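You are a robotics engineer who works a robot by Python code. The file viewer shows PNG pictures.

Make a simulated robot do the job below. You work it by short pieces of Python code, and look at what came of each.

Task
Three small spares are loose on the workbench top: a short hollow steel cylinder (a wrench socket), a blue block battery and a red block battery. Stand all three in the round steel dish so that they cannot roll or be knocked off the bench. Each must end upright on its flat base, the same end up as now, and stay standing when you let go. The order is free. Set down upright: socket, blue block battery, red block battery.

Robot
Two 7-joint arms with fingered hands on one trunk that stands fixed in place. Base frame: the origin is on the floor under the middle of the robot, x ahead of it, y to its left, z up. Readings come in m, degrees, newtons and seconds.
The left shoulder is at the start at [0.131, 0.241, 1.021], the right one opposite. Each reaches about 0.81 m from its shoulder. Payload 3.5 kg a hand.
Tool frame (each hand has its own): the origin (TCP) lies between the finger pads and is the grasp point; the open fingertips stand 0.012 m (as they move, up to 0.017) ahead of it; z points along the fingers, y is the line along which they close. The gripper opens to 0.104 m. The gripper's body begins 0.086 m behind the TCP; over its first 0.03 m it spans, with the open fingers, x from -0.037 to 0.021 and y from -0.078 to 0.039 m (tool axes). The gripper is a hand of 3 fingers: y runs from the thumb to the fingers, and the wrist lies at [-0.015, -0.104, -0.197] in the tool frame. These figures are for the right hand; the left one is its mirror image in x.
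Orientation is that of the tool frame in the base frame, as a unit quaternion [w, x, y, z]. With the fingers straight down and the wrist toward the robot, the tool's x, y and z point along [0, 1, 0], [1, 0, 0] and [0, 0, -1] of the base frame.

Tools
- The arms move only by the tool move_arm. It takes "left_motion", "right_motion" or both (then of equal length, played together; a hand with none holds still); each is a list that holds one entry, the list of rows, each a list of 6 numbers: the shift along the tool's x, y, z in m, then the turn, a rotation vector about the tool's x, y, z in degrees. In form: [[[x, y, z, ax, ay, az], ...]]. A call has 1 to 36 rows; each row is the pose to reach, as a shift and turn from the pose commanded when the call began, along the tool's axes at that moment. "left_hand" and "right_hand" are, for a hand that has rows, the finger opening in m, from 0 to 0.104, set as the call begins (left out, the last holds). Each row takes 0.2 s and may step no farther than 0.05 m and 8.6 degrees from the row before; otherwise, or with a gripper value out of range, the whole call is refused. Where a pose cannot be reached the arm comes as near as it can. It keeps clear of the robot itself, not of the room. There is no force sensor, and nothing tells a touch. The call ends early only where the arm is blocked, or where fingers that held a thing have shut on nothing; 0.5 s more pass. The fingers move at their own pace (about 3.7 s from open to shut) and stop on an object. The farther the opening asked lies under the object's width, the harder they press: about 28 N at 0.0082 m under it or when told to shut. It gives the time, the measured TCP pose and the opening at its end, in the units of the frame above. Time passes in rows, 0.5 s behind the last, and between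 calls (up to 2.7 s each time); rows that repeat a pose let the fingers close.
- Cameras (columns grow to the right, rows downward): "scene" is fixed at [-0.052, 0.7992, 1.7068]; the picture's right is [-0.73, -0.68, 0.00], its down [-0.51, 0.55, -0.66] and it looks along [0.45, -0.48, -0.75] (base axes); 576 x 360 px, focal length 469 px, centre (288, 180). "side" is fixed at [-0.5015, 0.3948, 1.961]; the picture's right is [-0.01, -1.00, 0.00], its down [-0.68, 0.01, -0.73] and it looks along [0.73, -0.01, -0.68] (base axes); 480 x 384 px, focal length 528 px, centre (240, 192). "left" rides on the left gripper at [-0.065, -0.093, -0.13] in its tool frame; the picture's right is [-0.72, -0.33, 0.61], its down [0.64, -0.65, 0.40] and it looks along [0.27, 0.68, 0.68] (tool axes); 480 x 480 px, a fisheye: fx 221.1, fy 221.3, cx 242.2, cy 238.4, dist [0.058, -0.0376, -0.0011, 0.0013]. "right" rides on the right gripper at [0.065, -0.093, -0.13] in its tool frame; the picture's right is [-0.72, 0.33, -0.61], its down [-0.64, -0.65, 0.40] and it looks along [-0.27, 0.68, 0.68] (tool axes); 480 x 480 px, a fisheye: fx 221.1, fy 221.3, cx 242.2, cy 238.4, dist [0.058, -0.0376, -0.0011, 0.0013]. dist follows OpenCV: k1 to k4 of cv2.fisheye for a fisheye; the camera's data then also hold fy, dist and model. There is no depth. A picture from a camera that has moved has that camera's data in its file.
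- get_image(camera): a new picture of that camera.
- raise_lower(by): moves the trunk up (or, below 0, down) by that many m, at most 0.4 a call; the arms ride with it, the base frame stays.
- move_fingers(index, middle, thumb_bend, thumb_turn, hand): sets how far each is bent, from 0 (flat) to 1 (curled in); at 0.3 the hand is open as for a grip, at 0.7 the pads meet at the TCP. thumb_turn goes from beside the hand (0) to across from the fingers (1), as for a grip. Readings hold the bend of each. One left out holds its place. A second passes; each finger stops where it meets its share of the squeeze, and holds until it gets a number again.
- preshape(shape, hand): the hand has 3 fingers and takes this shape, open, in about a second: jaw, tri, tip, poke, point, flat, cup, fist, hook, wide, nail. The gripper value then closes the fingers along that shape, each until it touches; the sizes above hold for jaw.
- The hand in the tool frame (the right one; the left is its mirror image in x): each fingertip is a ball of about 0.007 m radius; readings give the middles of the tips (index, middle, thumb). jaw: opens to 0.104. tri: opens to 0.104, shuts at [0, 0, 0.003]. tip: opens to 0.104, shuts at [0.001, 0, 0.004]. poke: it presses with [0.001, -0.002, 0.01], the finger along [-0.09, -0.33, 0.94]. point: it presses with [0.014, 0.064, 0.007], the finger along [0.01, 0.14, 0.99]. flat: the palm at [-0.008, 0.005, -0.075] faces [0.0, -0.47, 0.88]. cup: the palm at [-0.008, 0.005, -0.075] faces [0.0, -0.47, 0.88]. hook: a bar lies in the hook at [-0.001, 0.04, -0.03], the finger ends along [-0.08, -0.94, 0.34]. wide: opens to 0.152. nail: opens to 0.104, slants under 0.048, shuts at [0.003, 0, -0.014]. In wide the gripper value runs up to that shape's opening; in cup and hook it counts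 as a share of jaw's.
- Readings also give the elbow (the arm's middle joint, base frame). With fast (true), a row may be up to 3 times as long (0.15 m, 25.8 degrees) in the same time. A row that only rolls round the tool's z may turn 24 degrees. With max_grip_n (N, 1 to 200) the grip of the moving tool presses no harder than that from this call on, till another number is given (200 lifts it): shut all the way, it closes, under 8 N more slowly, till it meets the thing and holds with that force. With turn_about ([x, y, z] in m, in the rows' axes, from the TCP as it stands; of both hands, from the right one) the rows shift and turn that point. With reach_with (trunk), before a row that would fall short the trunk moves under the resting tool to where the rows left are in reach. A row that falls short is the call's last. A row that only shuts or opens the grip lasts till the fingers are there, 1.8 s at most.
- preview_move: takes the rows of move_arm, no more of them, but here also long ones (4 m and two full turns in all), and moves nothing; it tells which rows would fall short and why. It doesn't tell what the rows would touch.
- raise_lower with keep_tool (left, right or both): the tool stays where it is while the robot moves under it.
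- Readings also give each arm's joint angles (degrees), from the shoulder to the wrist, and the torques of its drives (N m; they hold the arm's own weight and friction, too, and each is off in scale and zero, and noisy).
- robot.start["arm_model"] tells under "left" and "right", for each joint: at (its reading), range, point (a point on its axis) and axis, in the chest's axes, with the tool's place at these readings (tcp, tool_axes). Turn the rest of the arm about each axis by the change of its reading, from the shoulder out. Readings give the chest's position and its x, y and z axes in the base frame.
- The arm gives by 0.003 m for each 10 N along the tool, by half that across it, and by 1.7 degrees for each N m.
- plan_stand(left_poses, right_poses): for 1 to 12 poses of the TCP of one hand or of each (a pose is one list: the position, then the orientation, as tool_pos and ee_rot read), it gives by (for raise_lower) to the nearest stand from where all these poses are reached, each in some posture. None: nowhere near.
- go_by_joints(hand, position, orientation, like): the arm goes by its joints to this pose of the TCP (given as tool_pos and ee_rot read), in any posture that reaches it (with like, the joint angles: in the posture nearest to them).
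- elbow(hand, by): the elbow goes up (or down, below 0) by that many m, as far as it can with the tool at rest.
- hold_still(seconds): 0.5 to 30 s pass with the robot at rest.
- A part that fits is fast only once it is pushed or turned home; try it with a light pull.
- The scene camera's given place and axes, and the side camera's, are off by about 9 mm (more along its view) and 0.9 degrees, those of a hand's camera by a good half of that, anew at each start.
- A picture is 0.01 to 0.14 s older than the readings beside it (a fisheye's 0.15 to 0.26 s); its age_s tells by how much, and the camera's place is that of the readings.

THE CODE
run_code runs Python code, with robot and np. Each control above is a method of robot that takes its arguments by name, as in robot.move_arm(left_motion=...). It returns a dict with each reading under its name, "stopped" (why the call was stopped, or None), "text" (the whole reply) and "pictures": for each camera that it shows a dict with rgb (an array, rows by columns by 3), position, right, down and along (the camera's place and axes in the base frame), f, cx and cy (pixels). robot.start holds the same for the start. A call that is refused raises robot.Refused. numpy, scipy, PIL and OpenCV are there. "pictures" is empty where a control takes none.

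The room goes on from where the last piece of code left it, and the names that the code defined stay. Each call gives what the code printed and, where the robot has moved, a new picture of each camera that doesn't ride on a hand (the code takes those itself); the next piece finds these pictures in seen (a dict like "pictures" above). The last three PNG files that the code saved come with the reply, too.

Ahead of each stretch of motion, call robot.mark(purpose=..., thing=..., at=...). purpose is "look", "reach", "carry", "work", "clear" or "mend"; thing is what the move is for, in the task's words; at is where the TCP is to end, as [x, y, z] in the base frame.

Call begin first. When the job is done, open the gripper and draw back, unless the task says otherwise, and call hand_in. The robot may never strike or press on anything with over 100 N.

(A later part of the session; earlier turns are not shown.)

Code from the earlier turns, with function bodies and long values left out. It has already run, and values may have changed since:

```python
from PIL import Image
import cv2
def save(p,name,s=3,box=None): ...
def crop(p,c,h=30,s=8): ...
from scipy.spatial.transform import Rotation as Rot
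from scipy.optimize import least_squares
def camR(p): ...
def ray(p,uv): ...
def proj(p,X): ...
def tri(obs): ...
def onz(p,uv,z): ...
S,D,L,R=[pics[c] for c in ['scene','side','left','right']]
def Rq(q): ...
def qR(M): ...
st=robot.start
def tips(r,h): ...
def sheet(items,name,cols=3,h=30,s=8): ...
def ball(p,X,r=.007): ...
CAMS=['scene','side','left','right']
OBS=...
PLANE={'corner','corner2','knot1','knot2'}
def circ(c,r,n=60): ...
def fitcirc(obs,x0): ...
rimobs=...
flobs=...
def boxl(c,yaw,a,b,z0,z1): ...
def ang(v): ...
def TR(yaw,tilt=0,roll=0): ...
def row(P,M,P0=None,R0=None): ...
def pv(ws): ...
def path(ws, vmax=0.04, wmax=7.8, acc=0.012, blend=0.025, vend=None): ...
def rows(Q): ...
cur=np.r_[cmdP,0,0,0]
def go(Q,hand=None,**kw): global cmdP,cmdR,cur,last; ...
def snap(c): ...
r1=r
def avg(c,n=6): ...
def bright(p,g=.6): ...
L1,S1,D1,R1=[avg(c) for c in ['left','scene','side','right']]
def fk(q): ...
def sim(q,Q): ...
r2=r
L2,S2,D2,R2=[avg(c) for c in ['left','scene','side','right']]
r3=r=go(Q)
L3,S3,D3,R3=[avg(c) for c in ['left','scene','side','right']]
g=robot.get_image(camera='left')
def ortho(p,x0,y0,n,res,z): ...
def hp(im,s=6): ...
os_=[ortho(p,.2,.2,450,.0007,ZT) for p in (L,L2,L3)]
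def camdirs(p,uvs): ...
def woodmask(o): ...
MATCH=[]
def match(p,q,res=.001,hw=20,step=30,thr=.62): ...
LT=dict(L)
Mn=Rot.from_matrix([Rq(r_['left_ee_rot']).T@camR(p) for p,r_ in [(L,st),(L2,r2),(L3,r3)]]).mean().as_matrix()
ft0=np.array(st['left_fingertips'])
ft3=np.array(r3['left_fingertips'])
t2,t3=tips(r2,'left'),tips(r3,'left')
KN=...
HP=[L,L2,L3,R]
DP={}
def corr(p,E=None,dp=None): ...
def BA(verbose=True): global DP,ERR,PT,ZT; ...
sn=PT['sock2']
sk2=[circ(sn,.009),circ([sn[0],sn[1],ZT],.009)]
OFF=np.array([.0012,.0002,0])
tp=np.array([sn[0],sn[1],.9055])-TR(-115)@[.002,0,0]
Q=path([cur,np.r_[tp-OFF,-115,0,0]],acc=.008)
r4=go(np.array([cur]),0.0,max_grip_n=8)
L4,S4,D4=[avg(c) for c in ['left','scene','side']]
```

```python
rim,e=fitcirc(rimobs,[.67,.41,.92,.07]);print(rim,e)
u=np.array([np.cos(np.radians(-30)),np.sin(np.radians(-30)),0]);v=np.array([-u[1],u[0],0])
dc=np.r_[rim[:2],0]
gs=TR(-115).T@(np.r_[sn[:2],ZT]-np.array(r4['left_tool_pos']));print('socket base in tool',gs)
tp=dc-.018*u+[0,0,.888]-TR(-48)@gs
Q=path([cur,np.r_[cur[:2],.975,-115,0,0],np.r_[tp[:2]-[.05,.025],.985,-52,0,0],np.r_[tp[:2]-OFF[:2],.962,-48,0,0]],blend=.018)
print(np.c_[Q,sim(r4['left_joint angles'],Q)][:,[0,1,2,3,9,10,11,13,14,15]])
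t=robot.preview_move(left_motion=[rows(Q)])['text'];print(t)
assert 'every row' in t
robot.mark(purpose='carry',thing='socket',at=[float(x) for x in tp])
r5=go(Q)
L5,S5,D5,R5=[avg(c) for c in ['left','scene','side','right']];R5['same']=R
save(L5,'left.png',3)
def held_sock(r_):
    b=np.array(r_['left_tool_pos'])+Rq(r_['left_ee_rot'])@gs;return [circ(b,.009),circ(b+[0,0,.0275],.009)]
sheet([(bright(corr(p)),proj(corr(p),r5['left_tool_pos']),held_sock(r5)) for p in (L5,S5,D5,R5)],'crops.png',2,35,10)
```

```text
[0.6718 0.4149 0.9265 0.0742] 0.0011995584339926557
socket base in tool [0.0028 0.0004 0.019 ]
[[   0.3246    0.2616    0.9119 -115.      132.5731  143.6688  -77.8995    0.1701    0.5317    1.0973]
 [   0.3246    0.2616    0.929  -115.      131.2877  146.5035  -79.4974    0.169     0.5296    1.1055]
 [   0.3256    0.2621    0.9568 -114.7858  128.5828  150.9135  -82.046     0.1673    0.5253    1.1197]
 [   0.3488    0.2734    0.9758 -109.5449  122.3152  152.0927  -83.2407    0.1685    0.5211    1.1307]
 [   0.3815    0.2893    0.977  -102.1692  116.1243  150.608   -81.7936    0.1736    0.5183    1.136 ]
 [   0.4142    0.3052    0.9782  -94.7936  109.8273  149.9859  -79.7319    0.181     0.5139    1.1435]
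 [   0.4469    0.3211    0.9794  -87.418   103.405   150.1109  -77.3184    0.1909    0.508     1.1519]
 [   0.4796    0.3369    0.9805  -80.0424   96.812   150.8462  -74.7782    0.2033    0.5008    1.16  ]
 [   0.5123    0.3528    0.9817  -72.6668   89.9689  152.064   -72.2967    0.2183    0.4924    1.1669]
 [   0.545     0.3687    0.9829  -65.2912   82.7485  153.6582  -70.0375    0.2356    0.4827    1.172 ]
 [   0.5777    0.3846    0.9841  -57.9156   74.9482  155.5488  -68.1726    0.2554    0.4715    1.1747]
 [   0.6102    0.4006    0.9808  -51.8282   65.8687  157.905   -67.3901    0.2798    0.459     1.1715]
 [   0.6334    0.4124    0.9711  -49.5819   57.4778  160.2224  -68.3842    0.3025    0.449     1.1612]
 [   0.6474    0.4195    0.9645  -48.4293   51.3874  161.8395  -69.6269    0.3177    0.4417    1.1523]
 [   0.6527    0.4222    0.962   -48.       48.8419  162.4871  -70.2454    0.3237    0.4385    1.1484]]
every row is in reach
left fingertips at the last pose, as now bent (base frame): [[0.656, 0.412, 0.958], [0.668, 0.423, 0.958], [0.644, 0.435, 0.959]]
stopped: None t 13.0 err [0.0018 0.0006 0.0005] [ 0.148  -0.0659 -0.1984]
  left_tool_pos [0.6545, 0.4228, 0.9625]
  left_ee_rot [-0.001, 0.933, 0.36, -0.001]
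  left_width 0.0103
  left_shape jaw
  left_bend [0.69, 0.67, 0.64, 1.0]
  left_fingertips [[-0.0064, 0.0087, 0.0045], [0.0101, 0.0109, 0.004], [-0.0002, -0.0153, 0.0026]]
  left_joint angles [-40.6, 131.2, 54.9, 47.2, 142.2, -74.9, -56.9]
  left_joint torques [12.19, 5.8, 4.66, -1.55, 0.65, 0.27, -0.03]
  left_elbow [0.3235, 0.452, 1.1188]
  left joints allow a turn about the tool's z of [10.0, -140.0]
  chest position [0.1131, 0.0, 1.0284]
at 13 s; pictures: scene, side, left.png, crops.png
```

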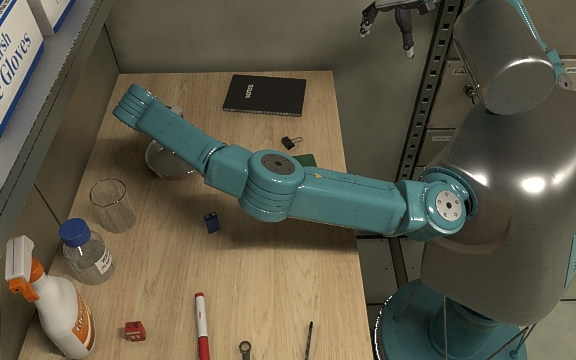

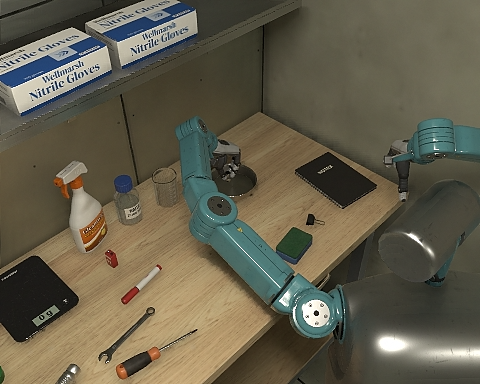

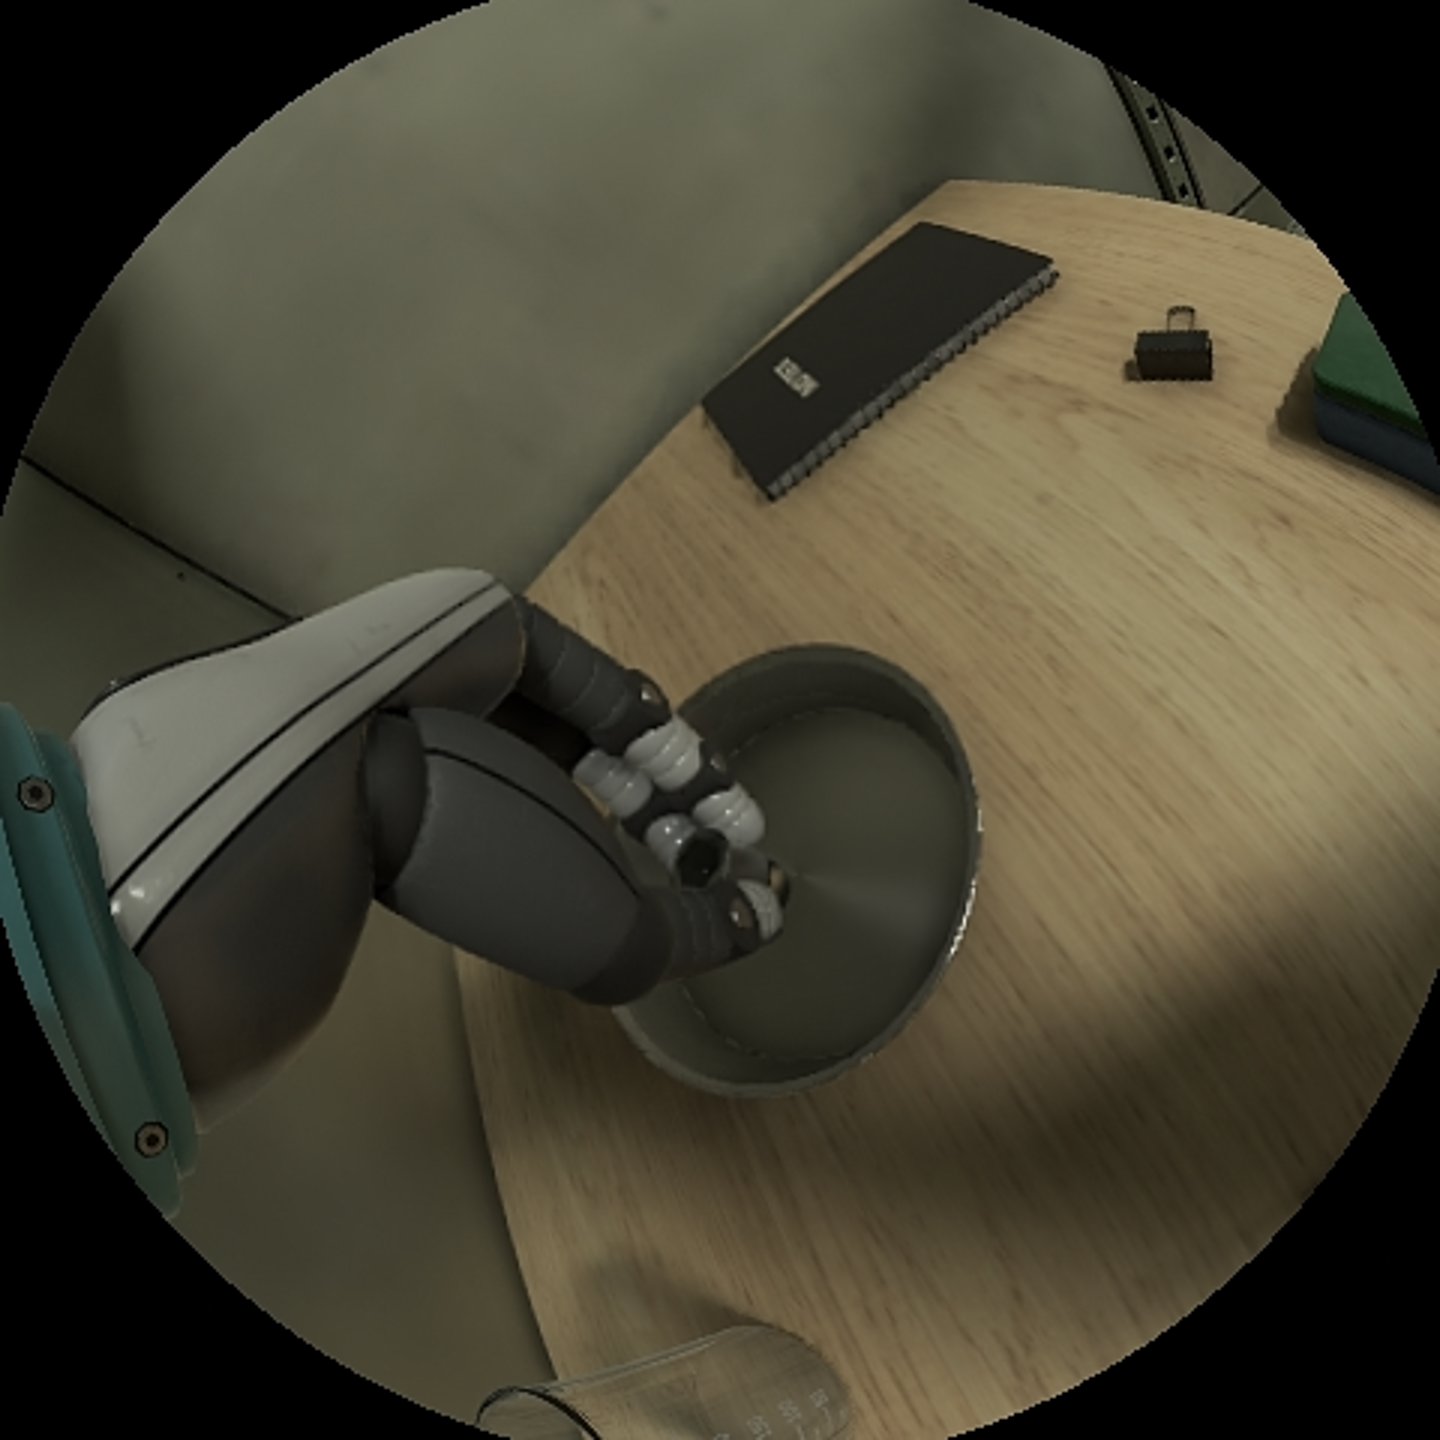

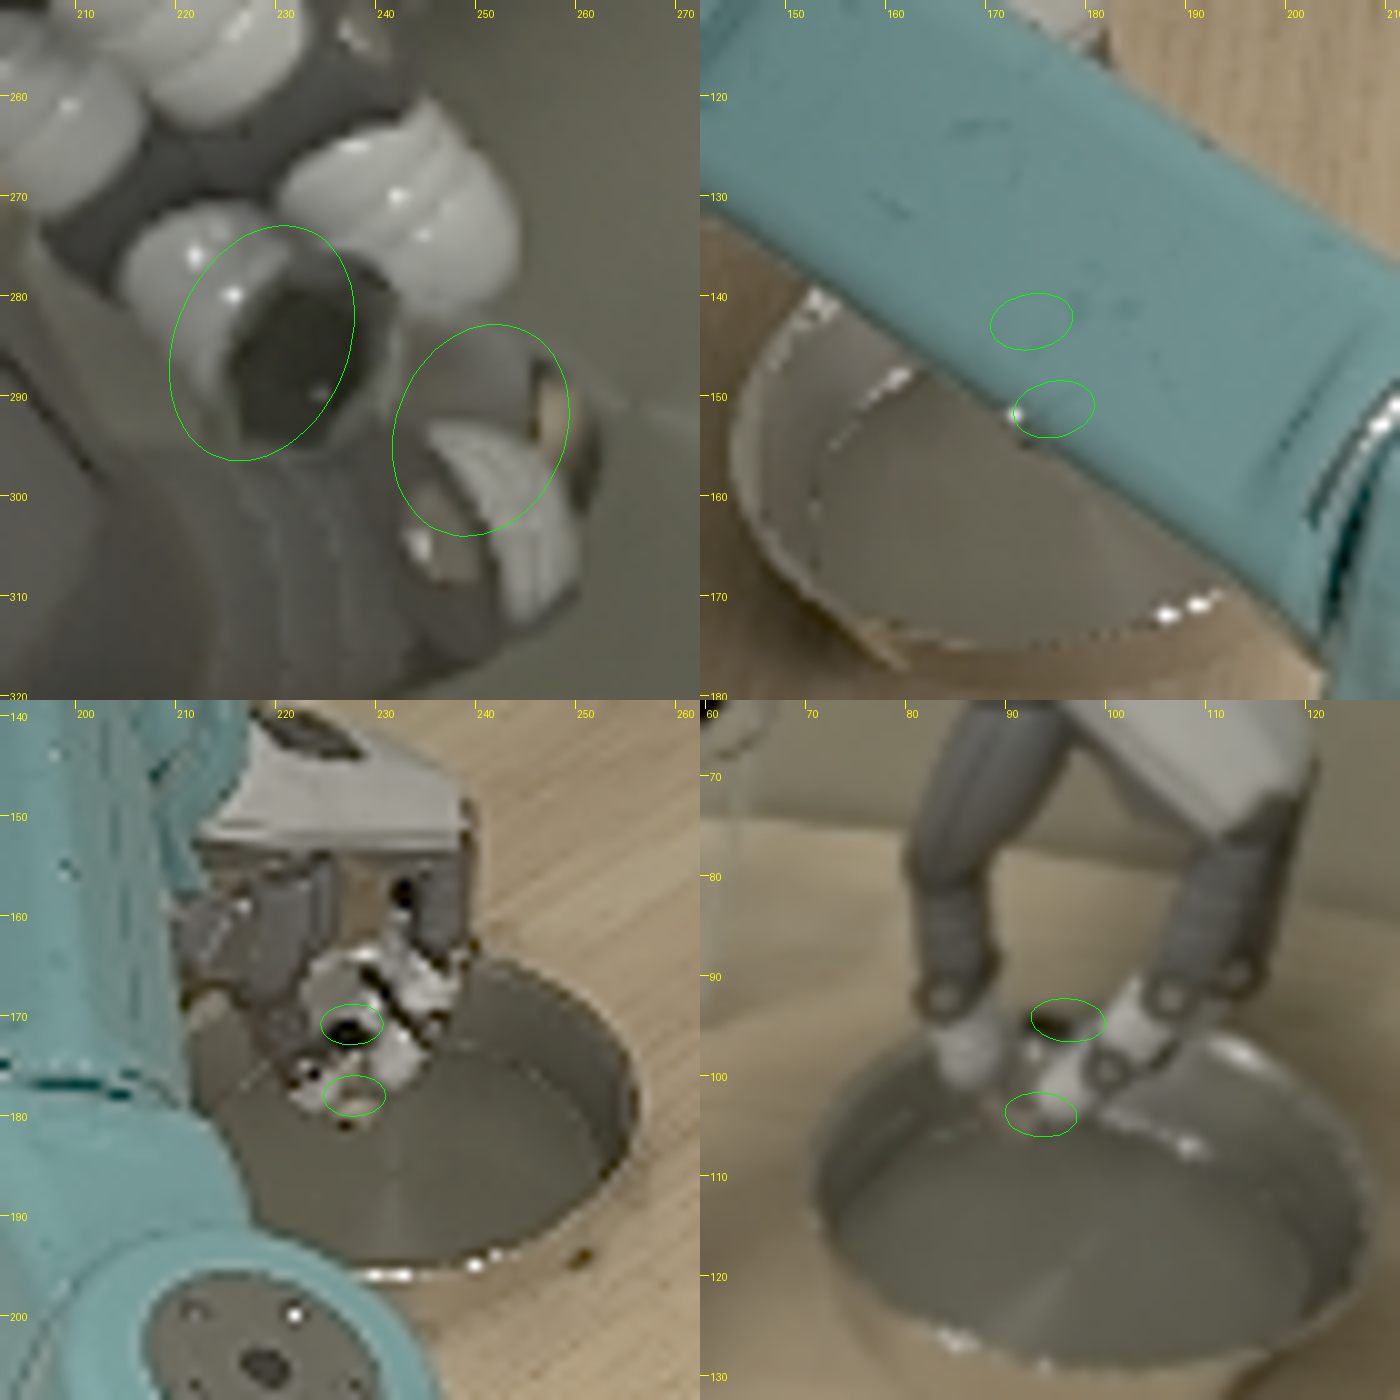

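```python
HP+= [L5]
for p,q in [(L,L5),(R3,L5),(S3,L5),(D3,L5),(L2,L3),(L,L3),(L3,L5)]:match(p,q,thr=.55)
sheet([(corr(L5),proj(corr(L5),PT[n]),[PT[n]]) for n in ['corner2','nb1','nb2','nb3']],'c1.png',4,15,12)
def stretch(p,lo,hi):
    q=dict(p);q['rgb']=np.clip((p['rgb'].astype(float)-lo)*255/(hi-lo),0,255).astype(np.uint8);return q
sheet([(stretch(L5,15,110),(266,290))],'c2.png',1,85,8)
sheet([(stretch(p,30,100),c) for p,c in [(S3,(178,155)),(L,(270,202)),(R3,(100,115)),(D1,(235,180))]],'crops.png',2,35,10)
```

```text
left left 15 [ 0.004  -0.0021] [0.0006 0.0014]
right left 13 [ 0.0035 -0.0021] [0.0007 0.0013]
scene left 3 [ 0.0045 -0.0026] [0.0007 0.0011]
side left 2 [ 0.0036 -0.0032] [0.0008 0.    ]
left left 4 [ 0.0002 -0.0047] [0.0003 0.0002]
left left 4 [-0.0001 -0.0002] [0.0002 0.0001]
left left 4 [ 0.0048 -0.0034] [0.0002 0.0003]
at 13 s; pictures: c1.png, c2.png, crops.png
```

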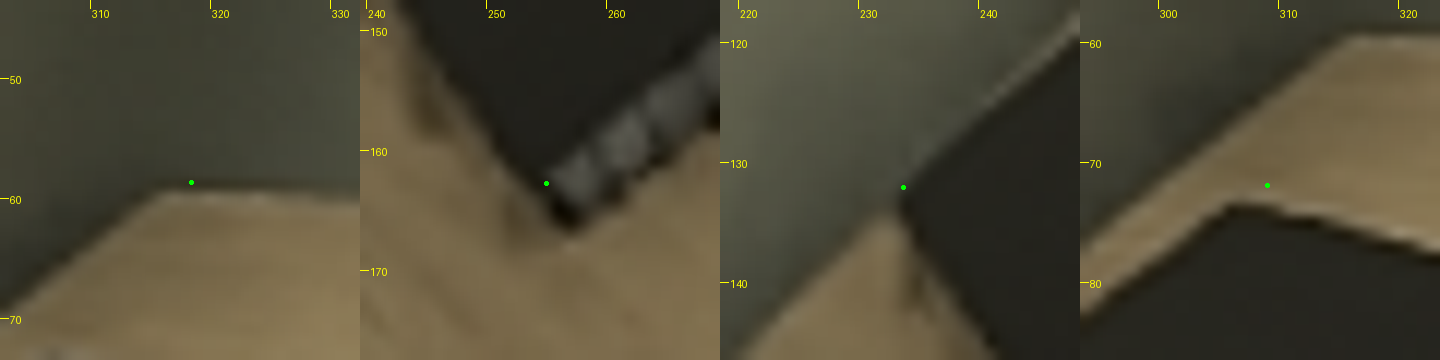

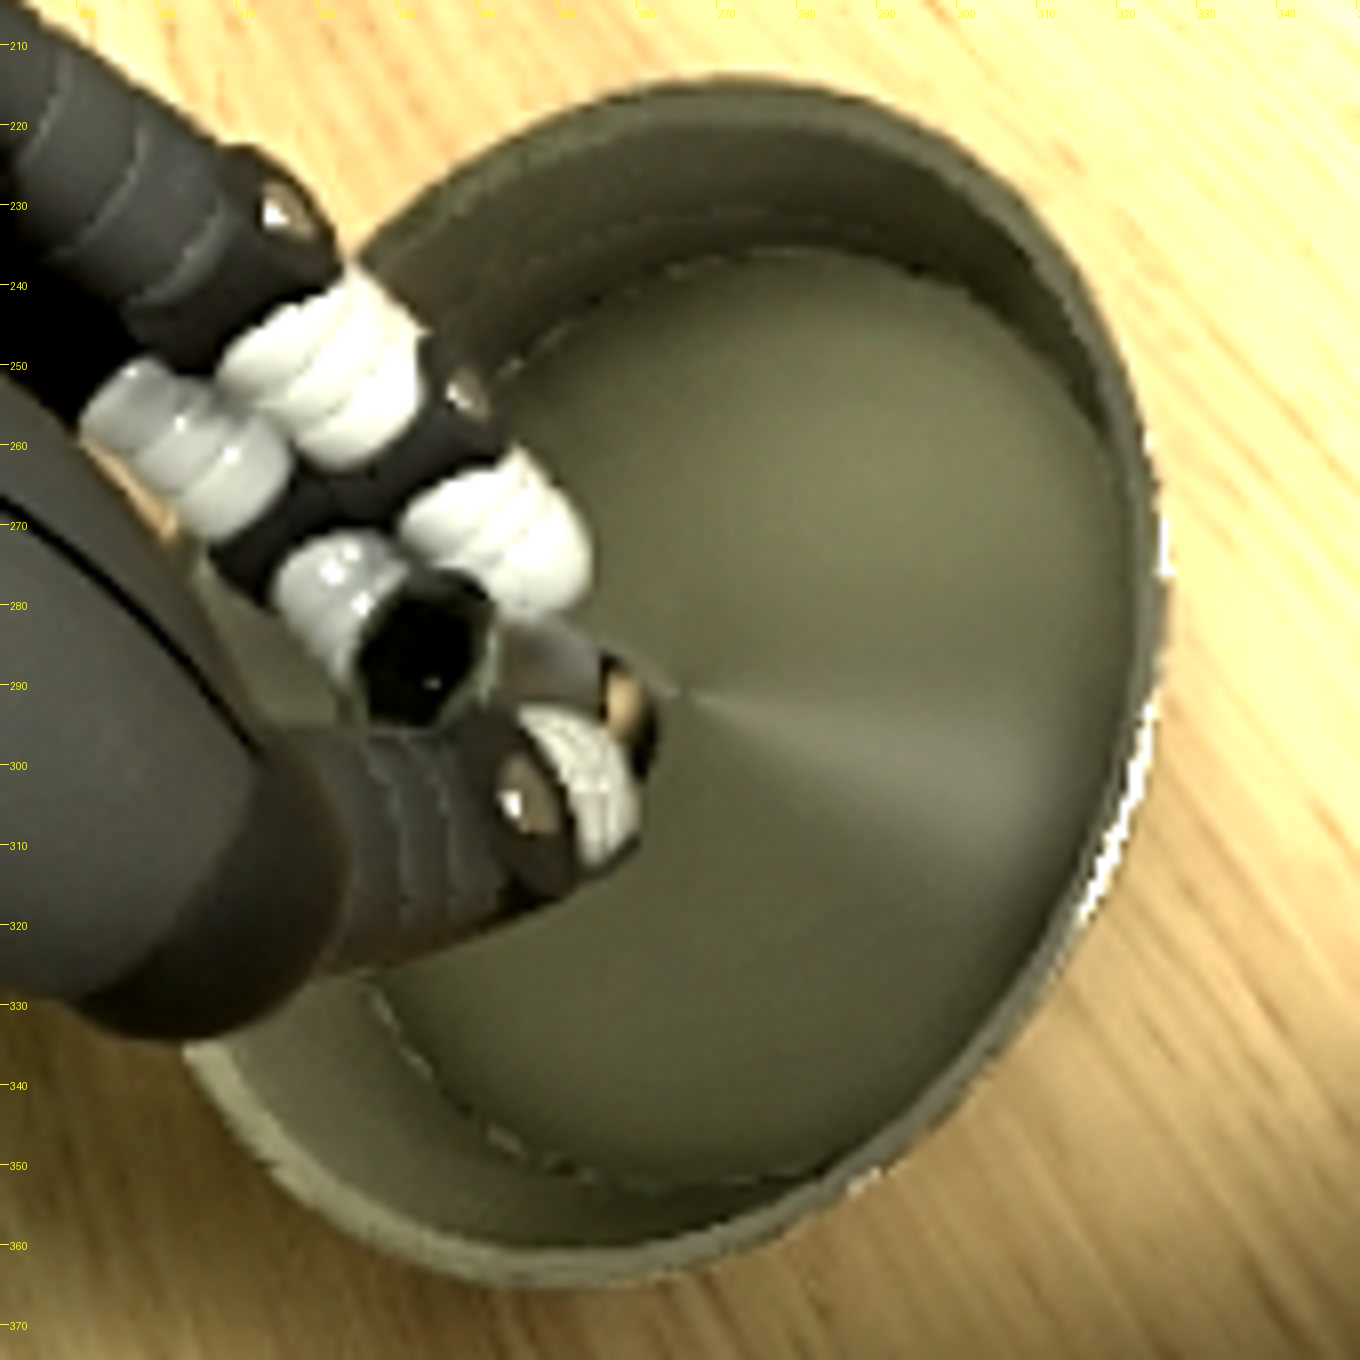

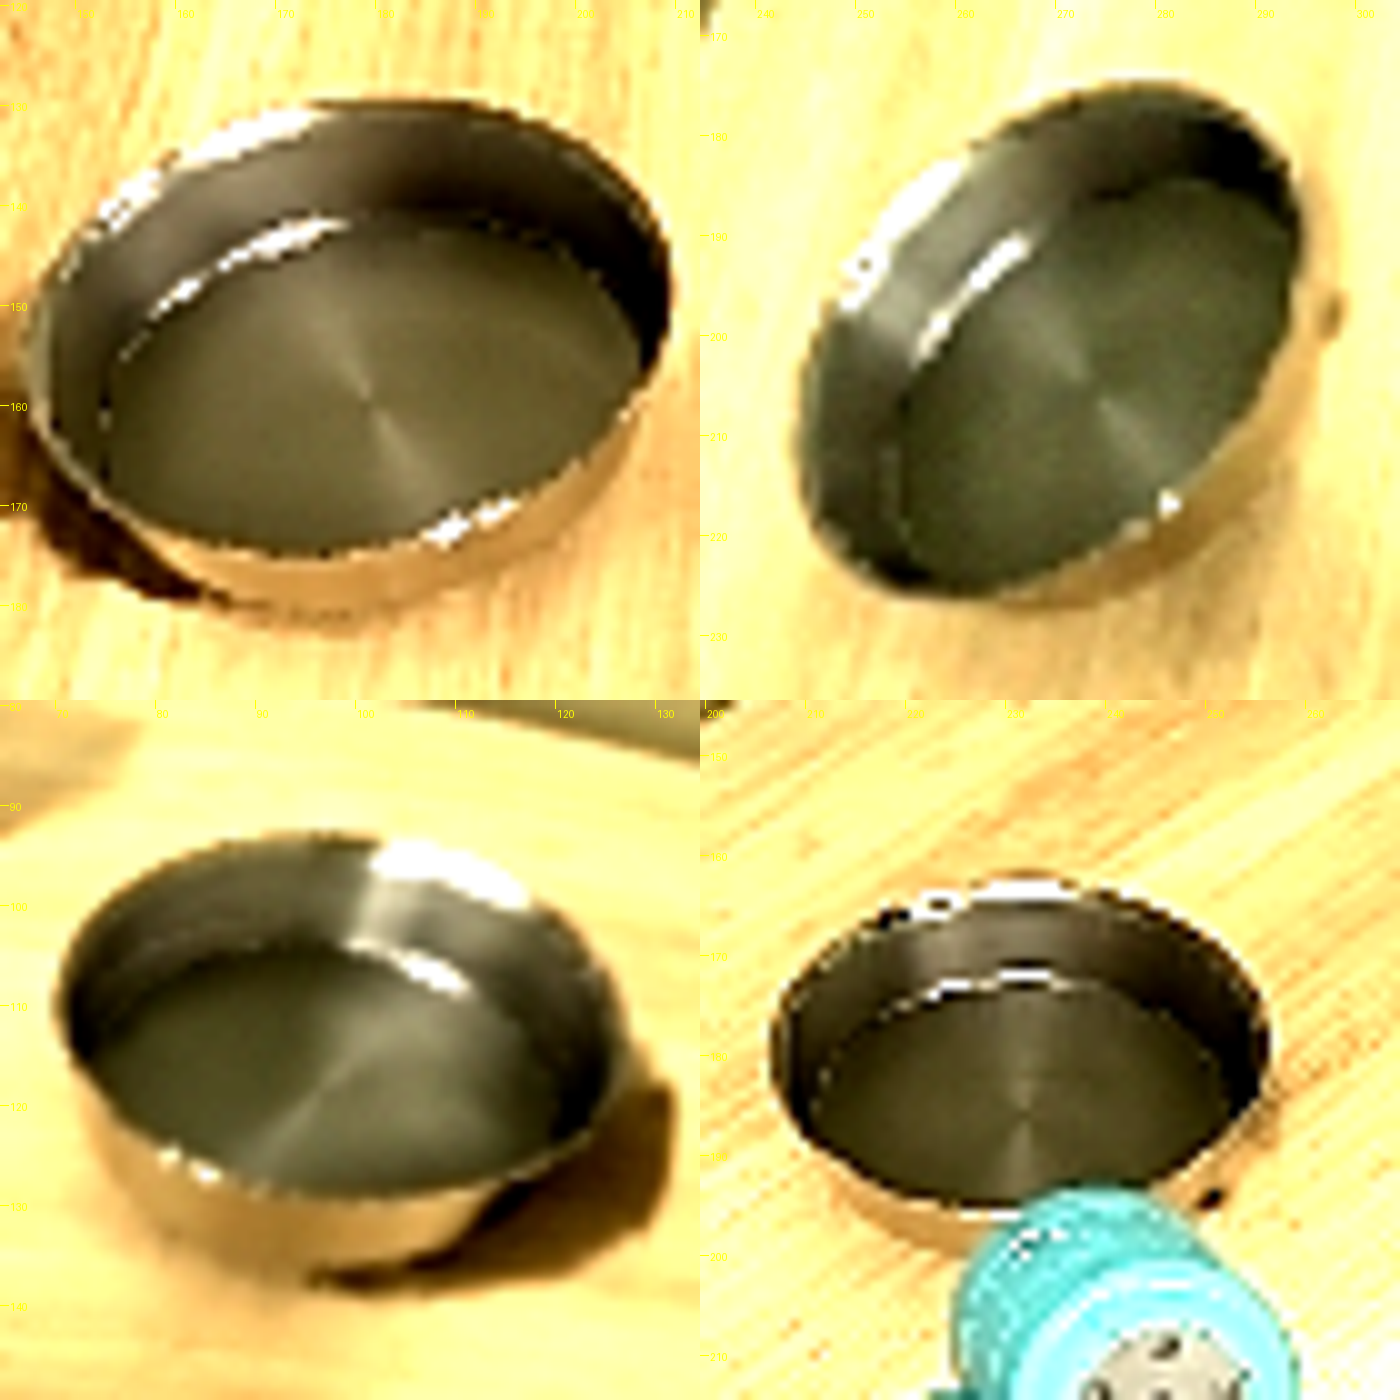

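```python
MATCH=[m for m in MATCH if not(m[0] is L2 and m[1] is L3)]
OBS['corner2'].append((L5,(315.5,59.2)));OBS['nb1'].append((L5,(254.3,163)));OBS['nb2'].append((L5,(233,133)));OBS['nb3'].append((L5,(306.3,73)))
OBS['dishc']=[(L5,(266,291.2)),(S3,(179.7,159.8)),(L,(273.6,205.2)),(R3,(98.7,117.4)),(D1,(232,185.2))]
def corr(p,E=None,dp=None):
    if p.get('done'):return p
    e=(ERR if E is None else E)[p['cam']];dp=DP if dp is None else dp; q=dict(p); M=camR(p);d=dp.get(id(p.get('same',p)),np.zeros(6))
    if len(d)==3:d=np.r_[d,0,0,0]
    q['position']=np.array(p['position'])+M@e[:3]+d[:3]; M2=M@Rot.from_rotvec(e[3:]+d[3:]).as_matrix()
    q['right'],q['down'],q['along']=M2.T;q['done']=True; return q
def BA(show=()):
    global ERR,PT,ZT,DP
    names=list(OBS);o=25+3*len(names)
    x0=np.concatenate([ERR[c] for c in CAMS]+[[ZT]]+[tri([(corr(p),uv) for p,uv in OBS[n]])[0] for n in names]+[np.zeros(6*len(HP))])
    def f(x):
        E={c:x[6*i:6*i+6] for i,c in enumerate(CAMS)}; r=list(x[o:]/np.tile([.0013]*3+[.003]*3,len(HP))); cache={};dp={id(p):x[o+6*i:o+6*i+6] for i,p in enumerate(HP)}
        def C(p):
            if id(p) not in cache: cache[id(p)]=corr(p,E,dp)
            return cache[id(p)]
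        for c in CAMS:
            k=1 if c in('scene','side') else .6
            r+=list(E[c][:3]/(np.array([.005,.005,.01])*k))+list(E[c][3:]/np.radians(.55*k))
        for i,n in enumerate(names):
            X=x[25+3*i:28+3*i]
            for p,uv in OBS[n]: r+=list((proj(C(p),X)-uv)/.35)
            if n in PLANE: r.append((X[2]-x[24])/.0005)
        for p,uv,X,s in KN: r+=list((proj(C(p),X)-uv)/s)
        def pl(p,d):
            p=C(p);d=d@camR(p).T;return p['position'][:2]+d[:,:2]*((x[24]-p['position'][2])/d[:,2:])
        for p,q,a,b in MATCH:r+=list(((pl(p,a)-pl(q,b))/.0006).ravel())
        return np.array(r)
    so=least_squares(f,x0,loss='soft_l1',f_scale=1.5,x_scale=.01); x=so.x
    sd=np.sqrt(np.diag(np.linalg.inv(so.jac.T@so.jac)))
    ERR={c:x[6*i:6*i+6] for i,c in enumerate(CAMS)}; ZT=x[24]; PT={n:x[25+3*i:28+3*i] for i,n in enumerate(names)};DP={id(p):x[o+6*i:o+6*i+6] for i,p in enumerate(HP)}
    print('cost',so.cost,len(so.fun)-len(x),'ZT',ZT,sd[24]);print(x[o:].reshape(-1,6))
    for c in CAMS: print(c,ERR[c][:3],np.degrees(ERR[c][3:]))
    for i,n in enumerate(names):
        if n in show: print(n,PT[n],sd[25+3*i:28+3*i],[np.round(proj(corr(p),PT[n])-uv,1).tolist() for p,uv in OBS[n]])
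BA(['dishc','sock2','bt1','bt2','rt1','rt2'])
rimobs2=rimobs+[(L5,[(273,213.5),(240,223),(308,228.5),(326.7,278),(316,320),(290,351.5),(251,365.5),(215,352),(204,337)])]
rim,e=fitcirc(rimobs2,[.67,.41,.92,.07]);print(rim,e)
print([np.linalg.norm(onz(corr(L5),uv,PT['dishc'][2])-PT['dishc']).round(4) for uv in [(280,235.3),(250,247),(302,241.5),(265,352.5),(243,345),(228,328)]])
```

```text
cost 78.45864255236889 318 ZT 0.8850030360598522 0.0012308401064252982
[[ 0.0014 -0.0005 -0.0001 -0.0002 -0.0011 -0.0027]
 [ 0.     -0.     -0.      0.     -0.      0.    ]
 [-0.0007  0.0004 -0.0008 -0.0019 -0.0007 -0.0011]
 [ 0.0001 -0.0004  0.0005 -0.0011 -0.0003 -0.0011]
 [-0.0011  0.0015 -0.0002  0.0033  0.0014  0.0036]]
scene [-0.0006 -0.0047  0.019 ] [ 0.0234 -0.5408 -0.3682]
side [ 0.0079 -0.0005 -0.002 ] [ 0.1595 -0.5578  0.5032]
left [ 0.0053 -0.0018  0.0045] [ 0.2256 -0.2543 -0.0261]
right [ 0.0047  0.     -0.0022] [-0.2642 -0.0655 -0.2564]
bt1 [0.4726 0.4767 0.9293] [0.0014 0.0009 0.002 ] [[0.0, 0.4], [0.8, -0.4], [-0.2, 0.1]]
bt2 [0.4759 0.49   0.9323] [0.0014 0.0009 0.0018] [[0.1, 0.2], [0.3, 0.1], [-0.3, -0.1]]
rt1 [0.3937 0.7317 0.9309] [0.0014 0.0012 0.0017] [[0.0, -0.0], [-0.0, 0.1], [-0.0, -0.0]]
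rt2 [0.3854 0.7224 0.9315] [0.0014 0.0012 0.0017] [[-0.1, -0.2], [0.0, 0.3], [-0.1, 0.0]]
sock2 [0.3279 0.261  0.9123] [0.0008 0.0007 0.0014] [[-0.1, -0.1], [0.1, 0.3], [0.0, 0.1], [0.1, -0.2]]
dishc [0.6723 0.4146 0.8988] [0.0019 0.001  0.0021] [[-0.3, -0.3], [-0.1, -0.3], [-0.1, 0.1], [-2.1, 0.8], [-0.4, 0.6]]
[0.6725 0.4144 0.9262 0.0743] 0.0011397176117435121
[np.float64(0.0631), np.float64(0.0614), np.float64(0.063), np.float64(0.0622), np.float64(0.0611), np.float64(0.0608)]
at 13 s; pictures: none, as the robot has not moved
```

```python
dcx=rim[:2]
for p,uv in OBS['dishc']:
    o,d=ray(corr(p),uv);t=np.dot(dcx-o[:2],d[:2])/np.dot(d[:2],d[:2]);print(p['cam'],o+t*d)
fl,e=fitcirc(flobs+[(L5,[(280,235.3),(250,247),(302,241.5),(265,352.5),(243,345),(228,328)]),(D1,[(232,172),(211.5,183),(252.5,185),(246,176),(218,175.5)])],[.67,.41,.89,.06]);print(fl,e)
ov=[circ(np.r_[dcx,rim[2]],rim[3]),circ(np.r_[dcx,.898],.061),np.r_[dcx,.898],np.r_[dcx,.887],circ(np.r_[dcx,ZT],.06)]
sheet([(stretch(corr(p),15,150),c,ov) for p,c in [(S3,(178,155)),(L,(270,202)),(R3,(100,115)),(D1,(235,180))]],'crops.png',2,38,9)
sheet([(stretch(corr(L5),15,130),(266,290),ov[:4])],'c2.png',1,85,6)
```

```text
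left [0.6726 0.4146 0.8977]
scene [0.6726 0.4145 0.8976]
left [0.6725 0.4142 0.8986]
right [0.6755 0.411  0.9023]
side [0.6725 0.4132 0.9009]
[0.6728 0.4135 0.8973 0.062 ] 0.0017622800932658252
at 13 s; pictures: crops.png, c2.png
```

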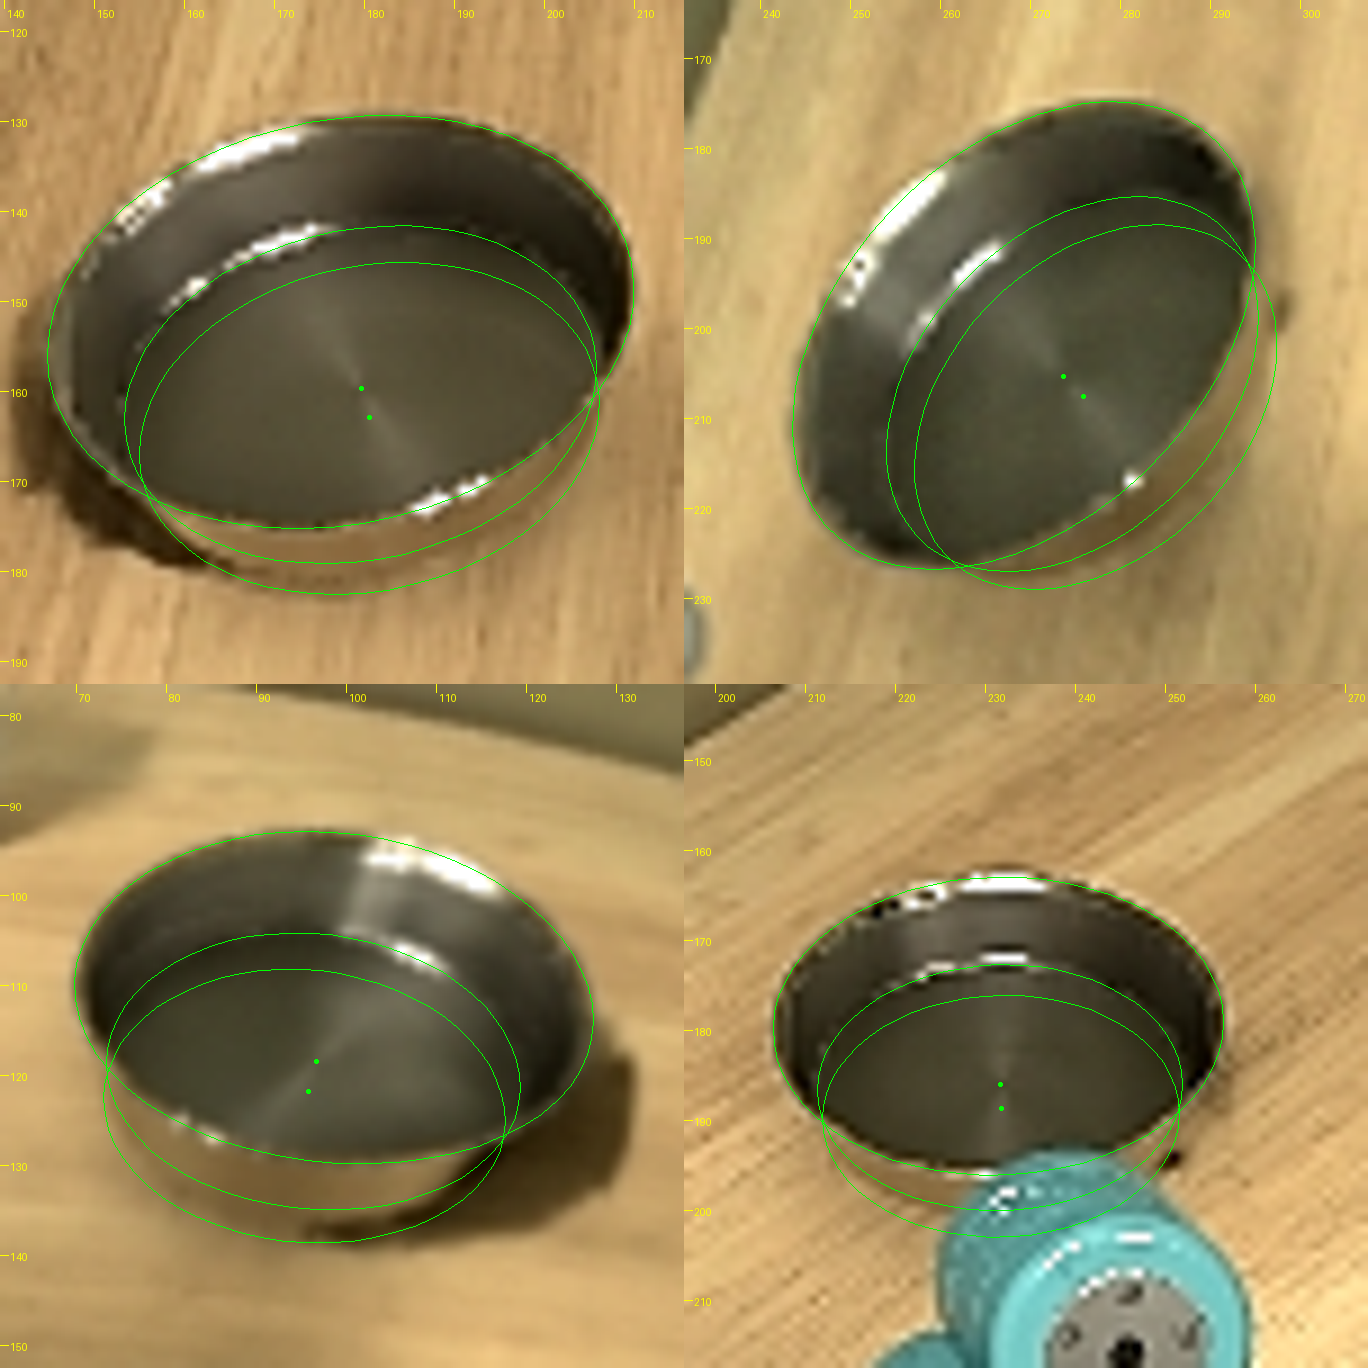

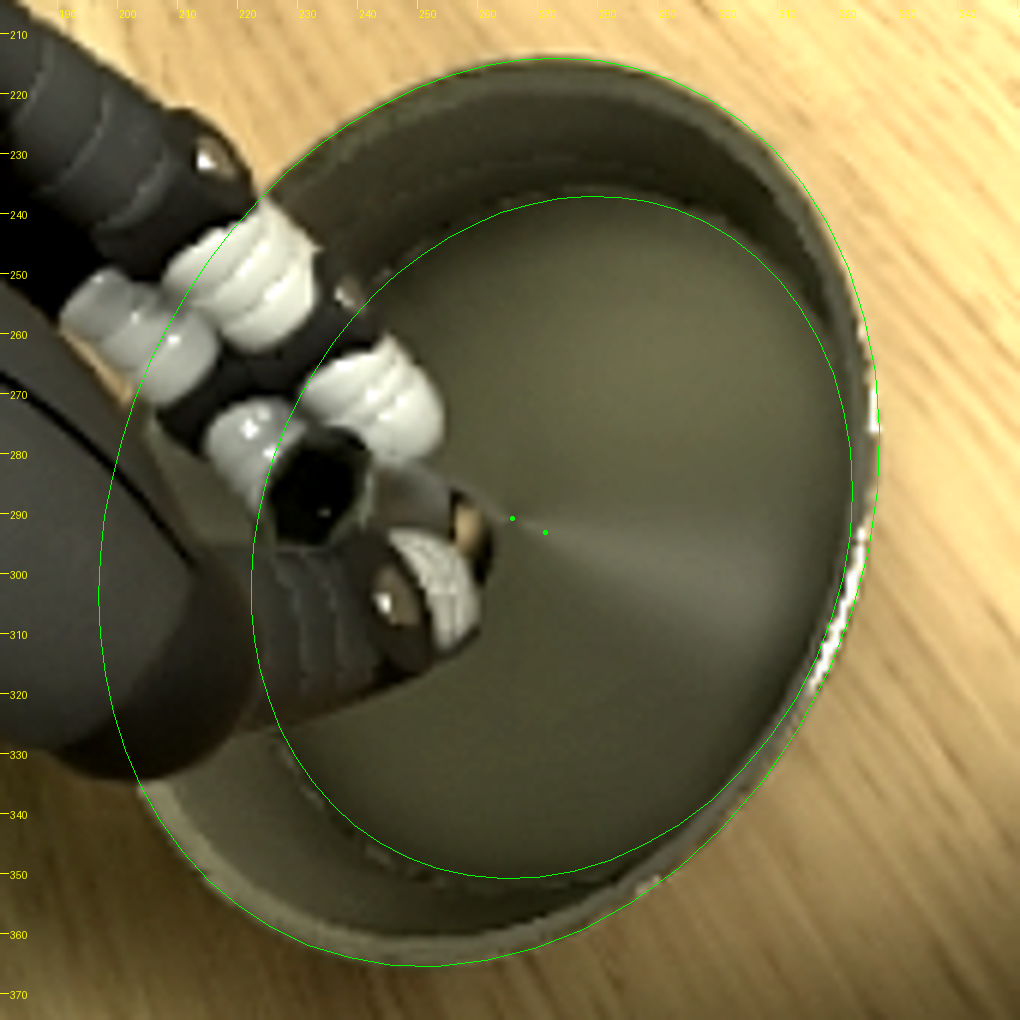

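```python
ZF=.8977;dc=np.r_[dcx,0]
tp=np.r_[cur[:2],.9158]
robot.mark(purpose='carry',thing='socket',at=[float(x) for x in tp])
Q=path([cur,np.r_[tp,cur[3:]]],acc=.008,vend=.002);print(Q[:,2])
r6=go(Q)
L6,S6,D6,R6=[avg(c) for c in ['left','scene','side','right']];R6['same']=R
sheet([(bright(L5),(245,290)),(bright(L6),(245,290)),(bright(D6),(230,180)),(bright(R6),(95,112))],'crops.png',2,35,10)
save(L6,'left.png',2)
```

```text
[0.9579 0.948  0.9385 0.9307 0.9245 0.9199 0.9171 0.9158]
stopped: None t 14.9 err [0.0014 0.     0.0035] [ 0.      0.     -0.1984]
  left_tool_pos [0.6541, 0.4222, 0.9193]
  left_ee_rot [0.0, 0.933, 0.36, 0.0]
  left_width 0.01
  left_shape jaw
  left_bend [0.7, 0.68, 0.64, 1.0]
  left_fingertips [[-0.0051, 0.0091, 0.0035], [0.011, 0.01, 0.004], [-0.0002, -0.0153, 0.0026]]
  left_joint angles [-43.7, 128.0, 54.6, 53.0, 141.6, -68.6, -57.8]
  left_joint torques [10.25, 4.76, 3.51, -0.35, 0.15, 0.09, 0.04]
  left_elbow [0.3186, 0.4659, 1.1037]
  left joints allow a turn about the tool's z of [20.0, -150.0]
  chest position [0.1103, -0.0009, 1.0277]
at 15 s; pictures: scene, side, crops.png, left.png
```

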